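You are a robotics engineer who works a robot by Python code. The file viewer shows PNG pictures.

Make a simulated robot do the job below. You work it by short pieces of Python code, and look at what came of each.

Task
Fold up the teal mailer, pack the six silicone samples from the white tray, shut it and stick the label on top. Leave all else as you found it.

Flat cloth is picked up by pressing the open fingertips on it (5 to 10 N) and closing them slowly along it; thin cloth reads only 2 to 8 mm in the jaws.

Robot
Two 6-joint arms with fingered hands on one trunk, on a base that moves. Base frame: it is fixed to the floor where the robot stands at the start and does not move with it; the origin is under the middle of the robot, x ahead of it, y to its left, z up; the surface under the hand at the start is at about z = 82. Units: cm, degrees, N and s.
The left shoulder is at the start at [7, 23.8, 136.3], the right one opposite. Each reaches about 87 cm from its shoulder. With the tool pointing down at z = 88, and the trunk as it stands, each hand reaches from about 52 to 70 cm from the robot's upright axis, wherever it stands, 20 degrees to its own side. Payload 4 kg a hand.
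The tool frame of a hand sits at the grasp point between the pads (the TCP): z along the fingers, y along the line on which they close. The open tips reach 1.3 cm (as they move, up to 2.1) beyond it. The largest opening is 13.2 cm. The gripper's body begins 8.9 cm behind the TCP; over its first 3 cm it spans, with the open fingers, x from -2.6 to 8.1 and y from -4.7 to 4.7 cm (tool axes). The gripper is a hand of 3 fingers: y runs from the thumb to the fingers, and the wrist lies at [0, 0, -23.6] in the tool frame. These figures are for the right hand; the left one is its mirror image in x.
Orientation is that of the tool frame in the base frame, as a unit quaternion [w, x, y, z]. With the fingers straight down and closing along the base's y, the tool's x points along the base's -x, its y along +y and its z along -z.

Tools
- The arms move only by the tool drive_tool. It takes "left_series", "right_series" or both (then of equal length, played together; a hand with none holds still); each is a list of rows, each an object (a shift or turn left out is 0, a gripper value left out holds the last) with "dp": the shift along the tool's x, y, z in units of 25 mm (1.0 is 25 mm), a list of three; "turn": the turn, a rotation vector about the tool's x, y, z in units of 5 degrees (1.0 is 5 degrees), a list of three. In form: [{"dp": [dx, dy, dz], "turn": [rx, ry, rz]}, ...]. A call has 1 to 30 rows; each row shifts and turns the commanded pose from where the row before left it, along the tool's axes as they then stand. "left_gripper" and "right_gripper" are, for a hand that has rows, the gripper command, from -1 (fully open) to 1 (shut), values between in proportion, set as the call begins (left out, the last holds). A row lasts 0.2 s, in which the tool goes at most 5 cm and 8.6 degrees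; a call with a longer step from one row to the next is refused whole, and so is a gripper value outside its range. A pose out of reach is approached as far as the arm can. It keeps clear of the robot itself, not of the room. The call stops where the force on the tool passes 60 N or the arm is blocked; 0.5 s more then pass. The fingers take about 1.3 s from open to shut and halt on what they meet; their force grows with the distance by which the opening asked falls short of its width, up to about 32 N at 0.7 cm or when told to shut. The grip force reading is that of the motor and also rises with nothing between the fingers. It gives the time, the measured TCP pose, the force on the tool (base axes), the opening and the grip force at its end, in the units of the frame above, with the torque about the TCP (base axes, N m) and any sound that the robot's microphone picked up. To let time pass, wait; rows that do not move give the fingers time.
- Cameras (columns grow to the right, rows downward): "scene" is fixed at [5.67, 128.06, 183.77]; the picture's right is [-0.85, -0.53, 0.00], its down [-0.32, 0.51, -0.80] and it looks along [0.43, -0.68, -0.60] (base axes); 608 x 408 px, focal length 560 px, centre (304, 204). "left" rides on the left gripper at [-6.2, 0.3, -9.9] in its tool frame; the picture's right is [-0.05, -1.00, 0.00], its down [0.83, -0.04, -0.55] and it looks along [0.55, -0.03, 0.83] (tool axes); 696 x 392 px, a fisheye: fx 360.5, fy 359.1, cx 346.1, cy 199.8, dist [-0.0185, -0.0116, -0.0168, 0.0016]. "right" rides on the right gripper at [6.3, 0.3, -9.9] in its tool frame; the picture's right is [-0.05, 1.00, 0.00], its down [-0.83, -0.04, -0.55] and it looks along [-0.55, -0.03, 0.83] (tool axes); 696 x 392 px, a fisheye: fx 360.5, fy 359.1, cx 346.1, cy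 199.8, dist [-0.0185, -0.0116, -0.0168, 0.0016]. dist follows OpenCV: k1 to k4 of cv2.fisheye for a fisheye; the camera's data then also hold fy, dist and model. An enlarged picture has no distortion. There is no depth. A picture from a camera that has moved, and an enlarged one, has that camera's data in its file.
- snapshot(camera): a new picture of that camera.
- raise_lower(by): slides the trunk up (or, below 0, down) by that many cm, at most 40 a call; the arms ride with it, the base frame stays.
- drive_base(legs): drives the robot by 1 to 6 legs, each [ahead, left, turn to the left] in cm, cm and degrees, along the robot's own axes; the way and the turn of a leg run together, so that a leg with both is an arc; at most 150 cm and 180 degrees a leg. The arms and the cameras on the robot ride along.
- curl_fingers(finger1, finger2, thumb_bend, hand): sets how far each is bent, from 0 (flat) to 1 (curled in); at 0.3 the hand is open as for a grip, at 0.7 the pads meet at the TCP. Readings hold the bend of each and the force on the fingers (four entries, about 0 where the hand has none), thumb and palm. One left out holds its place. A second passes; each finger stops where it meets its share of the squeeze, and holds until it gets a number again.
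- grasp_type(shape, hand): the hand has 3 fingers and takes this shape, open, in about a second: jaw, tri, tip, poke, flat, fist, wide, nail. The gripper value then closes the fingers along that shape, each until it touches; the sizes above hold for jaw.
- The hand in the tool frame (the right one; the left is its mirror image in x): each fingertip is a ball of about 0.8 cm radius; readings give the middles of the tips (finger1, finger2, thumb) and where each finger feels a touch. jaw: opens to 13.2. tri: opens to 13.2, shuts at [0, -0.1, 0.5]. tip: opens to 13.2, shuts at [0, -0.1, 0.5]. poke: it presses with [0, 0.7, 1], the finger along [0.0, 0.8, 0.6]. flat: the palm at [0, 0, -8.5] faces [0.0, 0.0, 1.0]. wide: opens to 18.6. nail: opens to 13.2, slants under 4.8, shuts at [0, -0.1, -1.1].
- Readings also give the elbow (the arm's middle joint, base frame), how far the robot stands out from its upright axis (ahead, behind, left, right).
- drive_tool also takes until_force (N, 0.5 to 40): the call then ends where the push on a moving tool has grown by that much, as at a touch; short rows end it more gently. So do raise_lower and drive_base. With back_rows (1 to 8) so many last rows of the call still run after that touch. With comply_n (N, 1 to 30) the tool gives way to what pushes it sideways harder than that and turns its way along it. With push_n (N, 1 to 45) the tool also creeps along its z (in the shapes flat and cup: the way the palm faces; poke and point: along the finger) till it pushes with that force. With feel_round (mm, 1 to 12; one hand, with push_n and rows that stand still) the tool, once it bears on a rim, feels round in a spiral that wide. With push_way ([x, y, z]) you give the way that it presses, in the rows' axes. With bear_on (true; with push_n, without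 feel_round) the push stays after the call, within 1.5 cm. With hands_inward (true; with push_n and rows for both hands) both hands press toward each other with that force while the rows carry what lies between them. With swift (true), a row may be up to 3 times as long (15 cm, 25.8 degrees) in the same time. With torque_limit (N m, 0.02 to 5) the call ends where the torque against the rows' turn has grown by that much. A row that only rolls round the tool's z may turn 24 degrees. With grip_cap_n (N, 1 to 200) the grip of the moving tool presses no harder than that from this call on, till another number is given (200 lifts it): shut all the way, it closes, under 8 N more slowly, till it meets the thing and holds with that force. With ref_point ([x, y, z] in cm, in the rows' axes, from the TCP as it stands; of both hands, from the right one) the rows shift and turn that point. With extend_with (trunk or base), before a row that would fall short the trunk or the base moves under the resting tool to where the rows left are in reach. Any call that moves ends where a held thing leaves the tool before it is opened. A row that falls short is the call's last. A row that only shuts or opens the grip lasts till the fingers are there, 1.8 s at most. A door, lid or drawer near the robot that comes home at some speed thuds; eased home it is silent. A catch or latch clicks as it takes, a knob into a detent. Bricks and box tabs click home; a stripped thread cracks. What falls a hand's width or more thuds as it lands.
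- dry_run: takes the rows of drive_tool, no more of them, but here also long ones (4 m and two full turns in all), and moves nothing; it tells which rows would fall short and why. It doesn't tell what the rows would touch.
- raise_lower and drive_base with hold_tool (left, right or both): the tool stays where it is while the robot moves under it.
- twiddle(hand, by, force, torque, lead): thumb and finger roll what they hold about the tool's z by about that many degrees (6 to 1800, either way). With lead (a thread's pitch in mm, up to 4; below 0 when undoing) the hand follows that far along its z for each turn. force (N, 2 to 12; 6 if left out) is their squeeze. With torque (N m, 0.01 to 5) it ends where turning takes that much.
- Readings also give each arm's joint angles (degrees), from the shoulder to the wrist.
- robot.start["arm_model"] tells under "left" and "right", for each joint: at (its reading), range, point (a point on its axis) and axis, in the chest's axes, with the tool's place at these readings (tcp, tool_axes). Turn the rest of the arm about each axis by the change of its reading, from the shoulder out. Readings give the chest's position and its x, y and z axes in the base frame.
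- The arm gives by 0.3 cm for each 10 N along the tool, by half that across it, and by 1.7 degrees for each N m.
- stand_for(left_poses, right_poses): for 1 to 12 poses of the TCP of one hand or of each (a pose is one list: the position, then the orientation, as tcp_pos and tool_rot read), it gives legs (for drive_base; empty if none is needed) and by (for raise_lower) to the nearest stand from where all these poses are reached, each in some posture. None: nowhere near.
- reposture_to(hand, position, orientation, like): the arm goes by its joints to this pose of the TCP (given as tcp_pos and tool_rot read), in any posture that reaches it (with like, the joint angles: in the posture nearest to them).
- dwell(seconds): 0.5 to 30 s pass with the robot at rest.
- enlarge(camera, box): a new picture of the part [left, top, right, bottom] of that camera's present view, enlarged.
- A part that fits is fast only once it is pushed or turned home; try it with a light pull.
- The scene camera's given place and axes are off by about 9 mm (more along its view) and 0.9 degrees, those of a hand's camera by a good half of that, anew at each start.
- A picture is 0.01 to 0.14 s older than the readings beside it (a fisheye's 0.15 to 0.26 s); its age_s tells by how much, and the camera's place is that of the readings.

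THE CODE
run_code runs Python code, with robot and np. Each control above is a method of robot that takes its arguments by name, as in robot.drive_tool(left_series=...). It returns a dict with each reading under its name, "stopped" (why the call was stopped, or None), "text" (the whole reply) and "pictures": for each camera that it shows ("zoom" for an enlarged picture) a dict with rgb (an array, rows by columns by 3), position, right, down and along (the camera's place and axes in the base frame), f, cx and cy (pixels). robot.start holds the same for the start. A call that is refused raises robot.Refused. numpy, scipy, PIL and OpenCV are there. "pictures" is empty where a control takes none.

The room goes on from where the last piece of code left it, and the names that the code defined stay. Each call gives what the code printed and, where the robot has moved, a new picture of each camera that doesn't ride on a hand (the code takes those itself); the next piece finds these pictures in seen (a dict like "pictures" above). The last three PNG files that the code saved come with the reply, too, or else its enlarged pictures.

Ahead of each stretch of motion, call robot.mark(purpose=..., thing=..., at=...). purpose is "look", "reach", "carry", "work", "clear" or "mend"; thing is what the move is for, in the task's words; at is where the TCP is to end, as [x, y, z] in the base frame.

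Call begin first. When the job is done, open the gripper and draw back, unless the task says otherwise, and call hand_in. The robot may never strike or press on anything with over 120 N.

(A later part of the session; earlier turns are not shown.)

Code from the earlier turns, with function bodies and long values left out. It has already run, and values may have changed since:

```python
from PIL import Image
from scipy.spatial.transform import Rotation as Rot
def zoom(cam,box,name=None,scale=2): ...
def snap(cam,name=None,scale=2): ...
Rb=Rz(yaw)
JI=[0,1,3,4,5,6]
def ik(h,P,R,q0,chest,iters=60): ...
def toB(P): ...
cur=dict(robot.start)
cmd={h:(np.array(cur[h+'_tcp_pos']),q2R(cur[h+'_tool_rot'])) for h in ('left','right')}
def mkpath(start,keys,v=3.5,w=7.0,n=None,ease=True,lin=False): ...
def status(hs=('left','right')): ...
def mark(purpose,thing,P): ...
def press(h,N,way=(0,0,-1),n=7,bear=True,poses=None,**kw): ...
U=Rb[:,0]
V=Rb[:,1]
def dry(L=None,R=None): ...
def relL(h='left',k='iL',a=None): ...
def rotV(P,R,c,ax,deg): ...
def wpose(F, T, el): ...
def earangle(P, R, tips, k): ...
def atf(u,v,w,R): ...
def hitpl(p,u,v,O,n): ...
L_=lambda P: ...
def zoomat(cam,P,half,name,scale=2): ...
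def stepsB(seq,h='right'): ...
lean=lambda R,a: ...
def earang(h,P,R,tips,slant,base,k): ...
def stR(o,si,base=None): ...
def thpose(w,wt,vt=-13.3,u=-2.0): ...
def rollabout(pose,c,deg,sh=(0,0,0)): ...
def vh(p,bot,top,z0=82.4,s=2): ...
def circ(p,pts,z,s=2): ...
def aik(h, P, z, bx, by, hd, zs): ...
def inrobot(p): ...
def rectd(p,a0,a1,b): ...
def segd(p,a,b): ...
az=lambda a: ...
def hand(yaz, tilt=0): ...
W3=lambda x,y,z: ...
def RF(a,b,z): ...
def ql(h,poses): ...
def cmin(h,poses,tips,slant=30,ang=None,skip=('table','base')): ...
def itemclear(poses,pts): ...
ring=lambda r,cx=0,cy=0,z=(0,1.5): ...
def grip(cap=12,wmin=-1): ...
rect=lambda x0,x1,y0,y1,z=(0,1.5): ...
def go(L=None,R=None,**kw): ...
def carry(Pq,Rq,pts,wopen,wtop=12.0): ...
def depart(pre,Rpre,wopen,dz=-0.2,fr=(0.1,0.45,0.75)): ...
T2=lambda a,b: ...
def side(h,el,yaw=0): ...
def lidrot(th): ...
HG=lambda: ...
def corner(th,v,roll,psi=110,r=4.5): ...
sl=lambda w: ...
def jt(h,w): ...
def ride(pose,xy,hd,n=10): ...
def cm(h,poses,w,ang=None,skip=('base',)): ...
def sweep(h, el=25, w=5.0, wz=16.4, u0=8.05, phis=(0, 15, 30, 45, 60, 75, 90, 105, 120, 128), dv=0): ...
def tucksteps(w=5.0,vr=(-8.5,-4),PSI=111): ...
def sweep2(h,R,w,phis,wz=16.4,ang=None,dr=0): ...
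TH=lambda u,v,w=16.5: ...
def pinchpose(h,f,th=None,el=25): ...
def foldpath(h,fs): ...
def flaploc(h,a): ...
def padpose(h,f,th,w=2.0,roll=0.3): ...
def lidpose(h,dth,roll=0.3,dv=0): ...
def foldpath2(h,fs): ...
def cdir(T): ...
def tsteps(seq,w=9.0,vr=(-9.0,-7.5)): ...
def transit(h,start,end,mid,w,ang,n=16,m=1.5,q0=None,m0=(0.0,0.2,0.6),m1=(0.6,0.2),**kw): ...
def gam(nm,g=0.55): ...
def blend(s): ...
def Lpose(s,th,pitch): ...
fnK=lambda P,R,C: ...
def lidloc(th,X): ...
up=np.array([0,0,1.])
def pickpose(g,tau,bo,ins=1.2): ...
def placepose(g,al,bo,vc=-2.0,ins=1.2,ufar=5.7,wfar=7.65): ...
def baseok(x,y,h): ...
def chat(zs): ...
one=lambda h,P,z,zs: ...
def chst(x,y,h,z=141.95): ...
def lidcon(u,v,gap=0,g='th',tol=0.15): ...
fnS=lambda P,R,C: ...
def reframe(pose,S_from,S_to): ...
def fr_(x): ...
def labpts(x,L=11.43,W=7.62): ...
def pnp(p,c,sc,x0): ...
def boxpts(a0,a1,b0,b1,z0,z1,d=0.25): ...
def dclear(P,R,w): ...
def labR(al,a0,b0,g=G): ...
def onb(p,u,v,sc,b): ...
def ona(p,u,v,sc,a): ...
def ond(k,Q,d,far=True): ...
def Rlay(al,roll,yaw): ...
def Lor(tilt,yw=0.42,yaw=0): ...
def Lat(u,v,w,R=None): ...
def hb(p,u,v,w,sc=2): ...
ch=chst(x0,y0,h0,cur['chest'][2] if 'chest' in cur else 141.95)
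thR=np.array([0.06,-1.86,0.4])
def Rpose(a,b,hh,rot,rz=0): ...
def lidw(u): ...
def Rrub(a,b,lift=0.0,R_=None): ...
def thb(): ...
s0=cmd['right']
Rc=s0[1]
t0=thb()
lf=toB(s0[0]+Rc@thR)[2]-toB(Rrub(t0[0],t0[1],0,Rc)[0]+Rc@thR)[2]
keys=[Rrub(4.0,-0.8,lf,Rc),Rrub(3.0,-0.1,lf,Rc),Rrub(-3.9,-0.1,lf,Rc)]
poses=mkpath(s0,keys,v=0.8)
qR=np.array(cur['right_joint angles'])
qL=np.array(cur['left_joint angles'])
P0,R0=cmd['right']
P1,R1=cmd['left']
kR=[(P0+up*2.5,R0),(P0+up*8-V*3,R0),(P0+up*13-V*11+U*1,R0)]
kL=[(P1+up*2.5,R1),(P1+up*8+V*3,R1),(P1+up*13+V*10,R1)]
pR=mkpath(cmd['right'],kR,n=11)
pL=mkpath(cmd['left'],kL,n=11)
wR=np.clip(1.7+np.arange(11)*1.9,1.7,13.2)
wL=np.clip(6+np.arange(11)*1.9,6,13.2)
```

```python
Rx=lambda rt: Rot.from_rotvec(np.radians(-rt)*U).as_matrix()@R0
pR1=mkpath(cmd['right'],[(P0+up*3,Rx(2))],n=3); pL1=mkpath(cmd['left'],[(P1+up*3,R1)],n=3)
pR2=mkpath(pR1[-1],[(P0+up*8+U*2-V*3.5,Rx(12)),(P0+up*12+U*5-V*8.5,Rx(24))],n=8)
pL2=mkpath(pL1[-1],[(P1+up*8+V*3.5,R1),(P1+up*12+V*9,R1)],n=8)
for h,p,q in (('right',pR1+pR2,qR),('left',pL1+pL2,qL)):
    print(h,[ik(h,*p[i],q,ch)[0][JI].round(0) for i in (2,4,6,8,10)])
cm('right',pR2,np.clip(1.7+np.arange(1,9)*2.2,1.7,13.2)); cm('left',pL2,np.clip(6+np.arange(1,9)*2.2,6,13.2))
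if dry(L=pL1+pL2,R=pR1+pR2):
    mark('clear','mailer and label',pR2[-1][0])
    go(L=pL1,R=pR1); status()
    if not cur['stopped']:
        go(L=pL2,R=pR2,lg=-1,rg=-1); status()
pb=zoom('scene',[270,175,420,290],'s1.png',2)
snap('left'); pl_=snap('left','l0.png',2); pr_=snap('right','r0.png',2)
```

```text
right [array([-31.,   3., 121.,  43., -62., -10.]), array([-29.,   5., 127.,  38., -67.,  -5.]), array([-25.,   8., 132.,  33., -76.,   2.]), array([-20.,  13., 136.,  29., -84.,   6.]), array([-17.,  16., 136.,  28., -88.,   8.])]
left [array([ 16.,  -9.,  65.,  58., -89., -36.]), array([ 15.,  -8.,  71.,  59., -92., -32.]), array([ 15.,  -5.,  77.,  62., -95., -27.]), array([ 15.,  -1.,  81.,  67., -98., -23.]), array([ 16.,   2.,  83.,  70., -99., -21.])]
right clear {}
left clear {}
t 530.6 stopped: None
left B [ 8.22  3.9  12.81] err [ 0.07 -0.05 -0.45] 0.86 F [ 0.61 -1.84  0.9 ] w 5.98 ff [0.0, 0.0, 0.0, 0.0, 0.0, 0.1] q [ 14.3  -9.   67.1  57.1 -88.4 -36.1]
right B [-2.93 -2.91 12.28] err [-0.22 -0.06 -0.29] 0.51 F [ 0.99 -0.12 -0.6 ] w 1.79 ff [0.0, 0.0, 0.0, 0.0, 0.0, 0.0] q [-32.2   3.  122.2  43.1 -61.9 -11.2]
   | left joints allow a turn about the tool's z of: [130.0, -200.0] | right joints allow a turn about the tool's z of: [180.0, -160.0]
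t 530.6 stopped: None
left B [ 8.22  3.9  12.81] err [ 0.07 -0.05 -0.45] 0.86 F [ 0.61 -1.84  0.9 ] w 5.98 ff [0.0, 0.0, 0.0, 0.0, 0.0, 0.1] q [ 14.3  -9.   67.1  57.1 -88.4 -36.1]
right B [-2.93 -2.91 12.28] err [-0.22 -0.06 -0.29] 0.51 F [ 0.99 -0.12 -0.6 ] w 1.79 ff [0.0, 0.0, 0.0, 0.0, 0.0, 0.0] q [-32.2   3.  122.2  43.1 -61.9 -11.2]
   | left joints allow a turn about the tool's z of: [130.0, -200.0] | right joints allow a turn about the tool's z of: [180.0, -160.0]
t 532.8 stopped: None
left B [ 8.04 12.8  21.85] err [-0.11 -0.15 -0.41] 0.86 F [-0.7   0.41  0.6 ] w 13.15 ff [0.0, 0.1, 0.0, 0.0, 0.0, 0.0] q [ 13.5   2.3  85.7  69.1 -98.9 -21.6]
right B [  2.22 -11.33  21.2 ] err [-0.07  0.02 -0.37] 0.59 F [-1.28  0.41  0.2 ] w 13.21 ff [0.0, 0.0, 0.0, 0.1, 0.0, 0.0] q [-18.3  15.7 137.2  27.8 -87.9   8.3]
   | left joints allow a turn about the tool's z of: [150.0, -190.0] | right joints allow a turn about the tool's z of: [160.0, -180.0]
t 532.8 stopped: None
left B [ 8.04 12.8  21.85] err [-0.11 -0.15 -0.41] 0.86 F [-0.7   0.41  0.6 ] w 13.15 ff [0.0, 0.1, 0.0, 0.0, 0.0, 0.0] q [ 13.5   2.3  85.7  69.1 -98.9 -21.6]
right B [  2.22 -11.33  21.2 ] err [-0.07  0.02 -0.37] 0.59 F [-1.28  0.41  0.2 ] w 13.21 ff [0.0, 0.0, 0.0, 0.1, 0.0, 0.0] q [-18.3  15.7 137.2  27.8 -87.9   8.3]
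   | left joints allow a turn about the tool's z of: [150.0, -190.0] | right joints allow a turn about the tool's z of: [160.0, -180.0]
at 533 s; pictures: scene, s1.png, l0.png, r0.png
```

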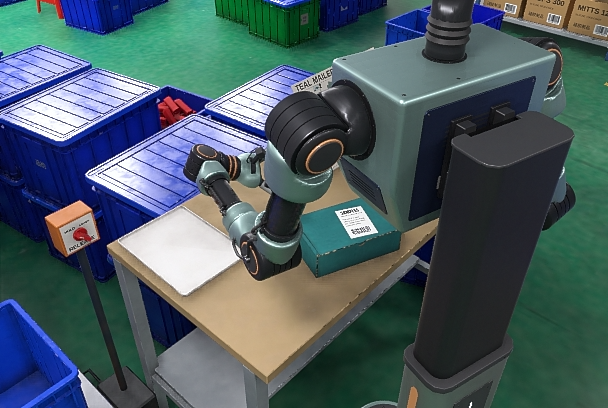

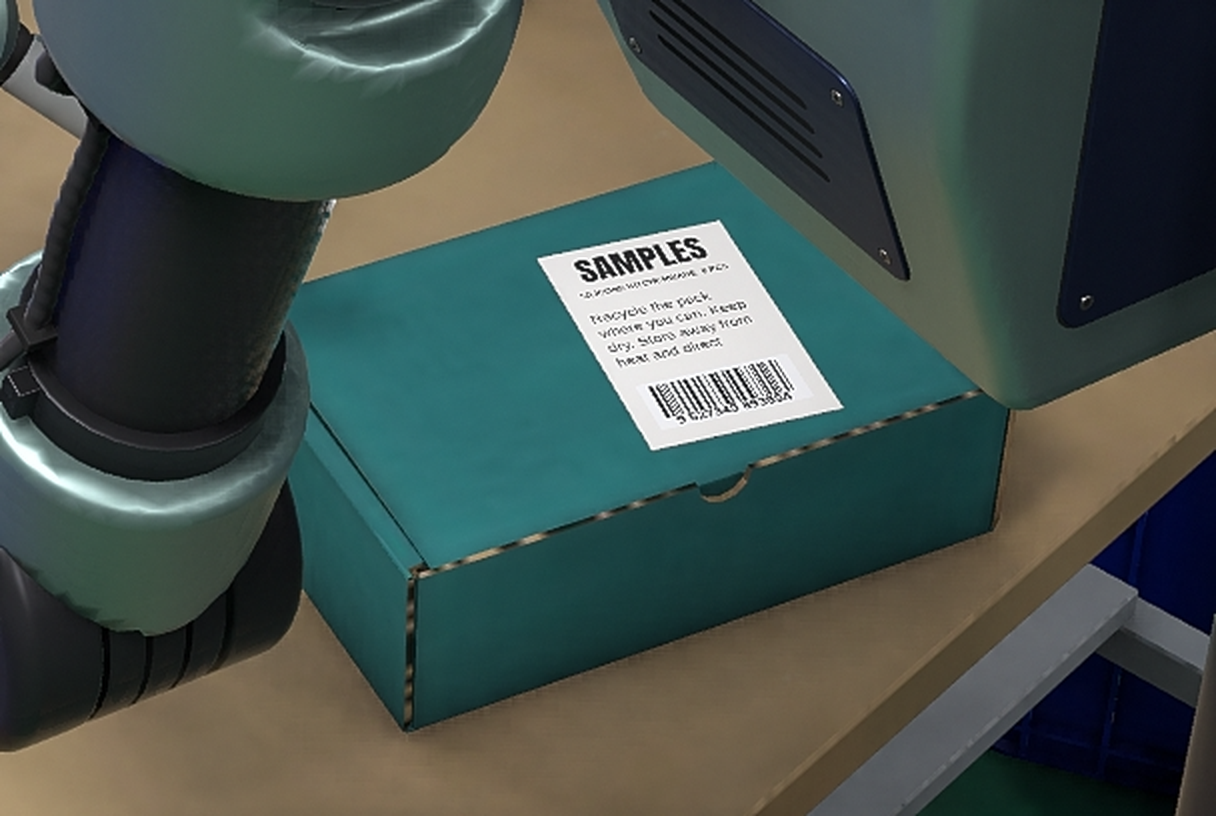

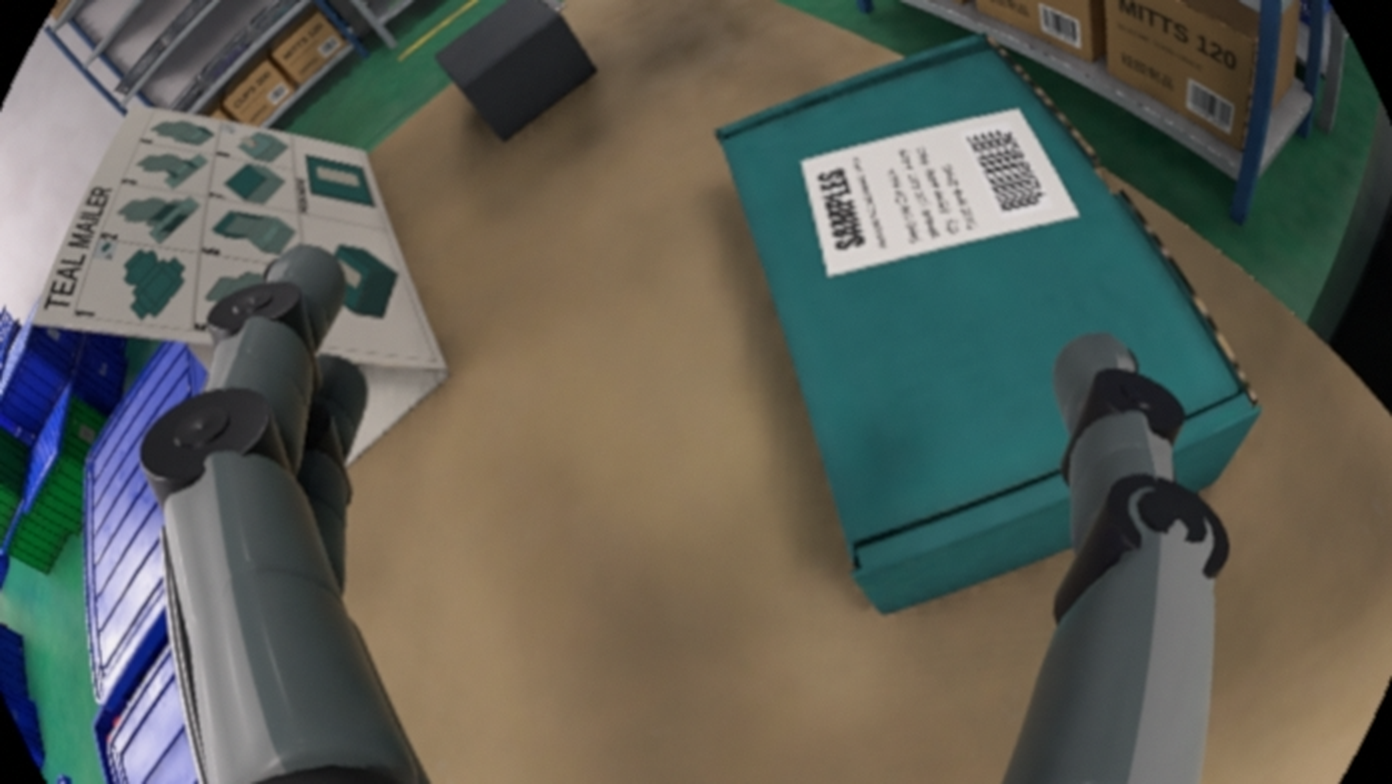

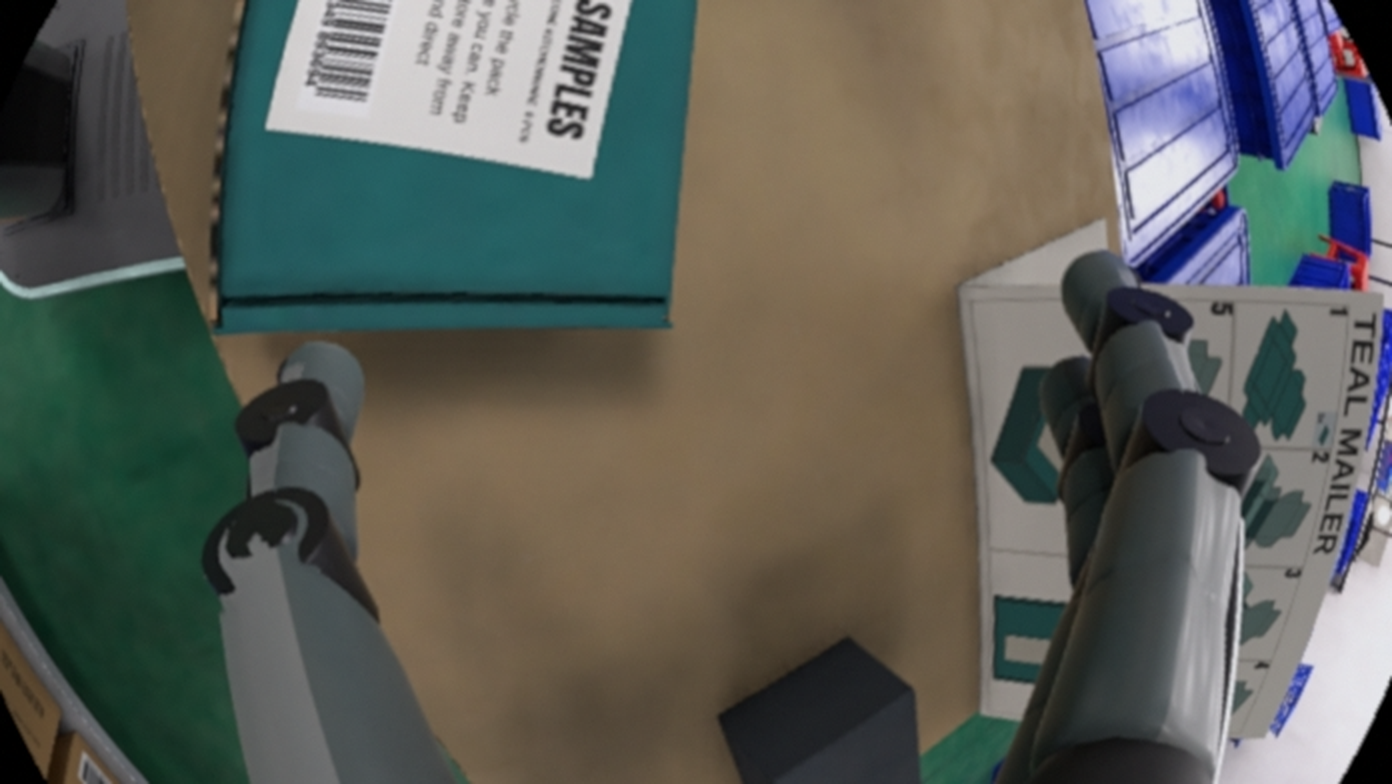

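```python
r=robot.dwell(seconds=4); print([l for l in r['text'].split('\n') if 'sound' in l or 'heard' in l])
pb2=zoom('scene',[270,175,420,290],'s1.png',2)
print('change in the zoom',np.abs(pb2['rgb'].astype(float)-pb['rgb'].astype(float)).mean())
pe=snap('scene')
a=robot.start['pictures']['scene']['rgb']
Image.fromarray(np.vstack([a,pe['rgb']])).resize((912,1224),Image.LANCZOS).save('cmp.png')
z=zoom('left',[340,0,660,260],'l1.png',2)
```

```text
[]
change in the zoom 1.212982671138631
at 537 s; pictures: scene, s1.png, cmp.png, l1.png
```

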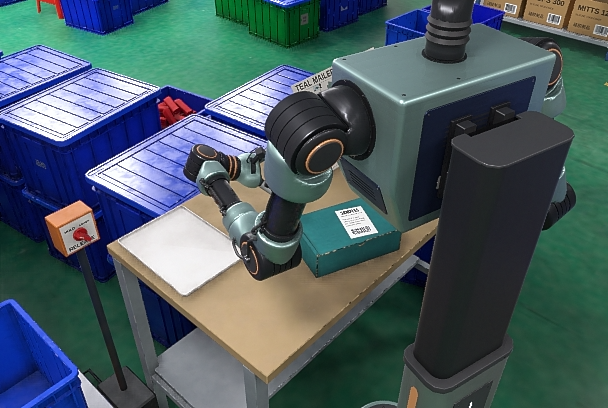

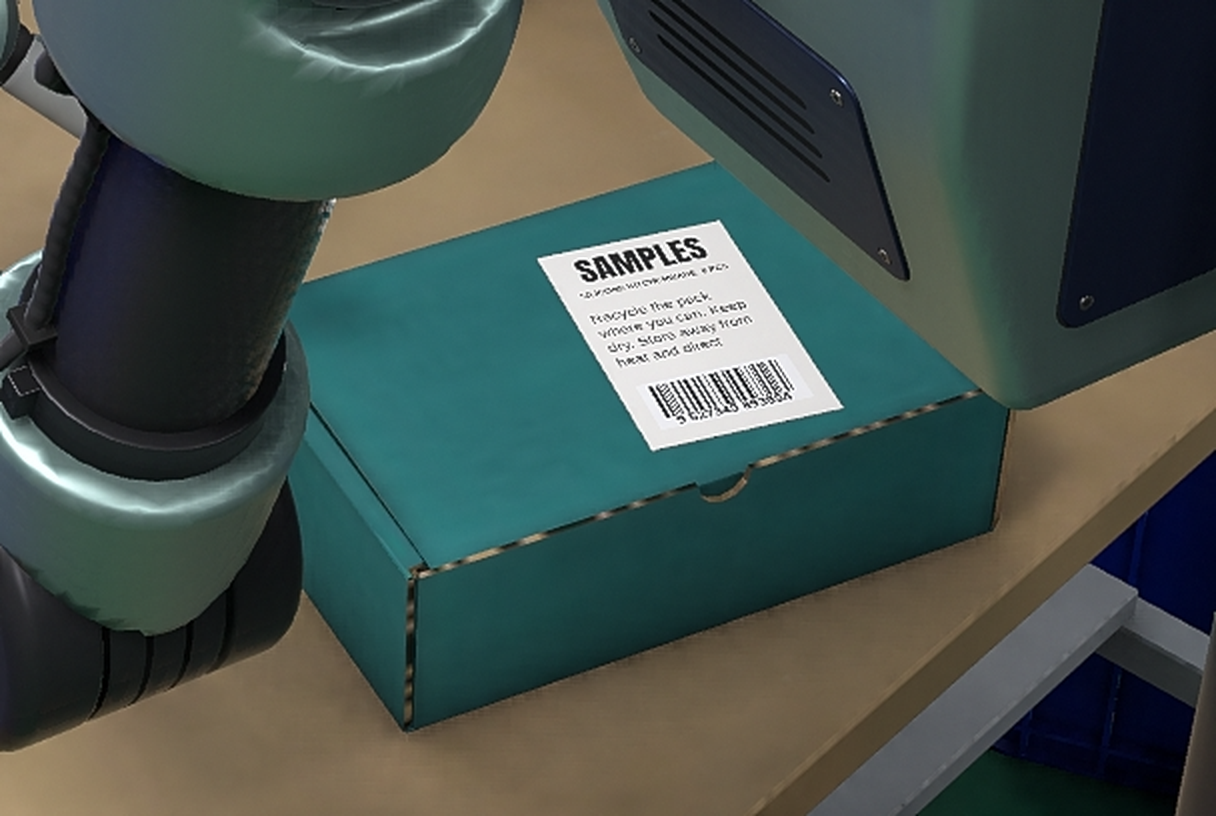

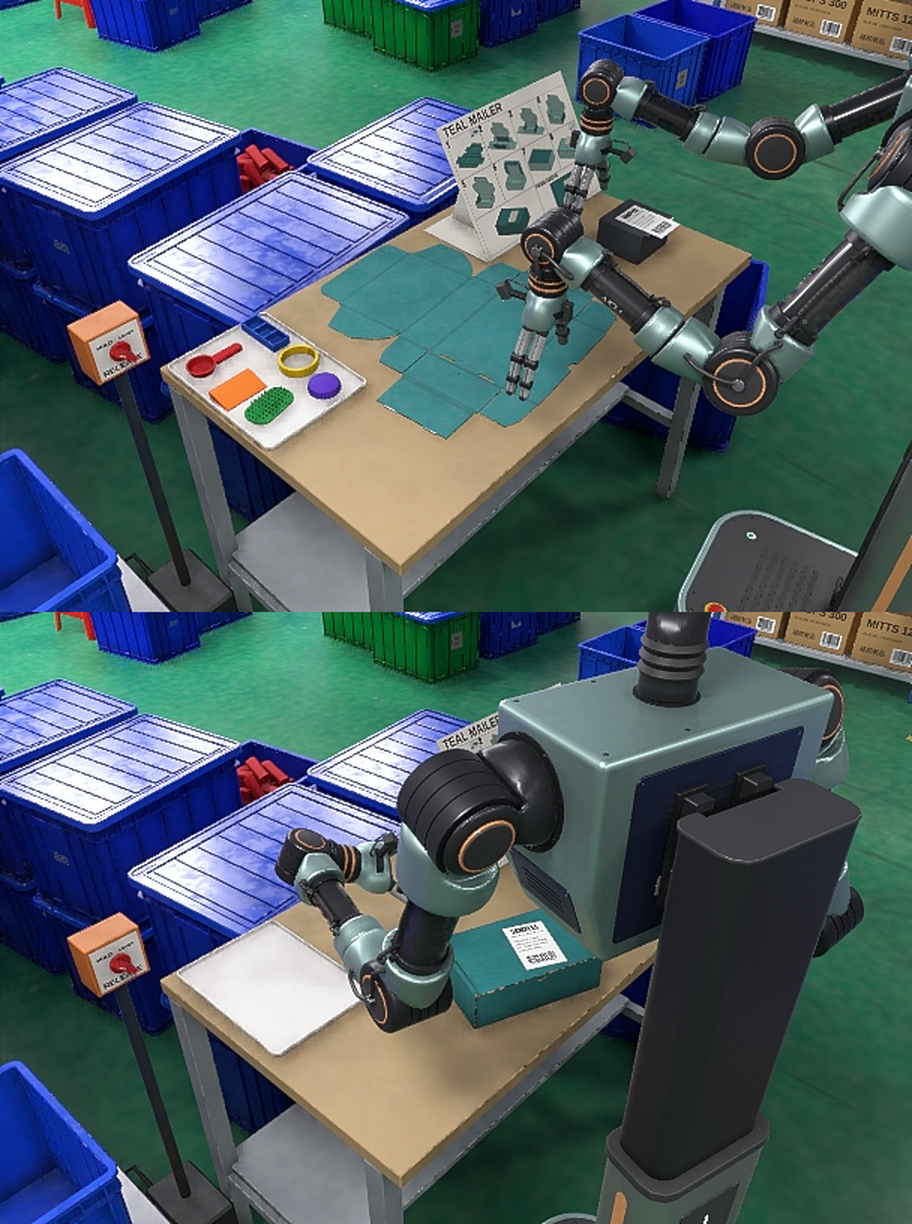

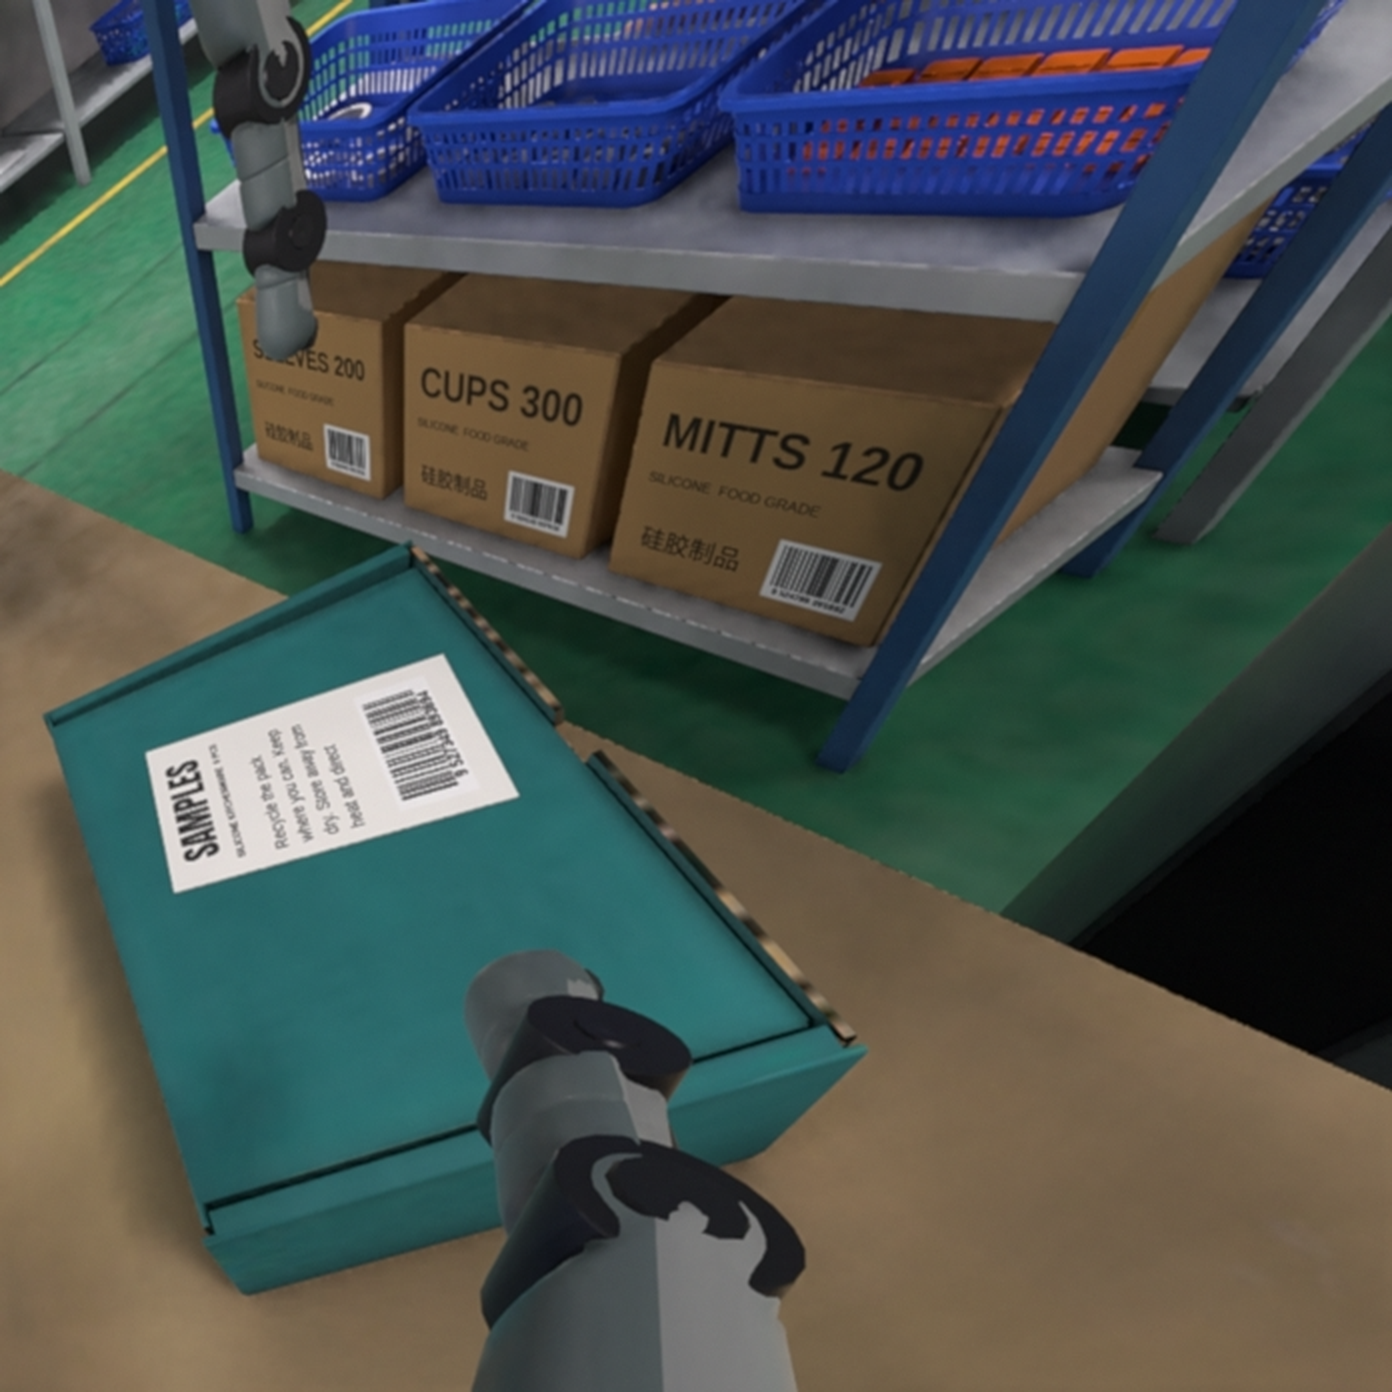

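Request:
hand_in()

```text
Handed in.
```

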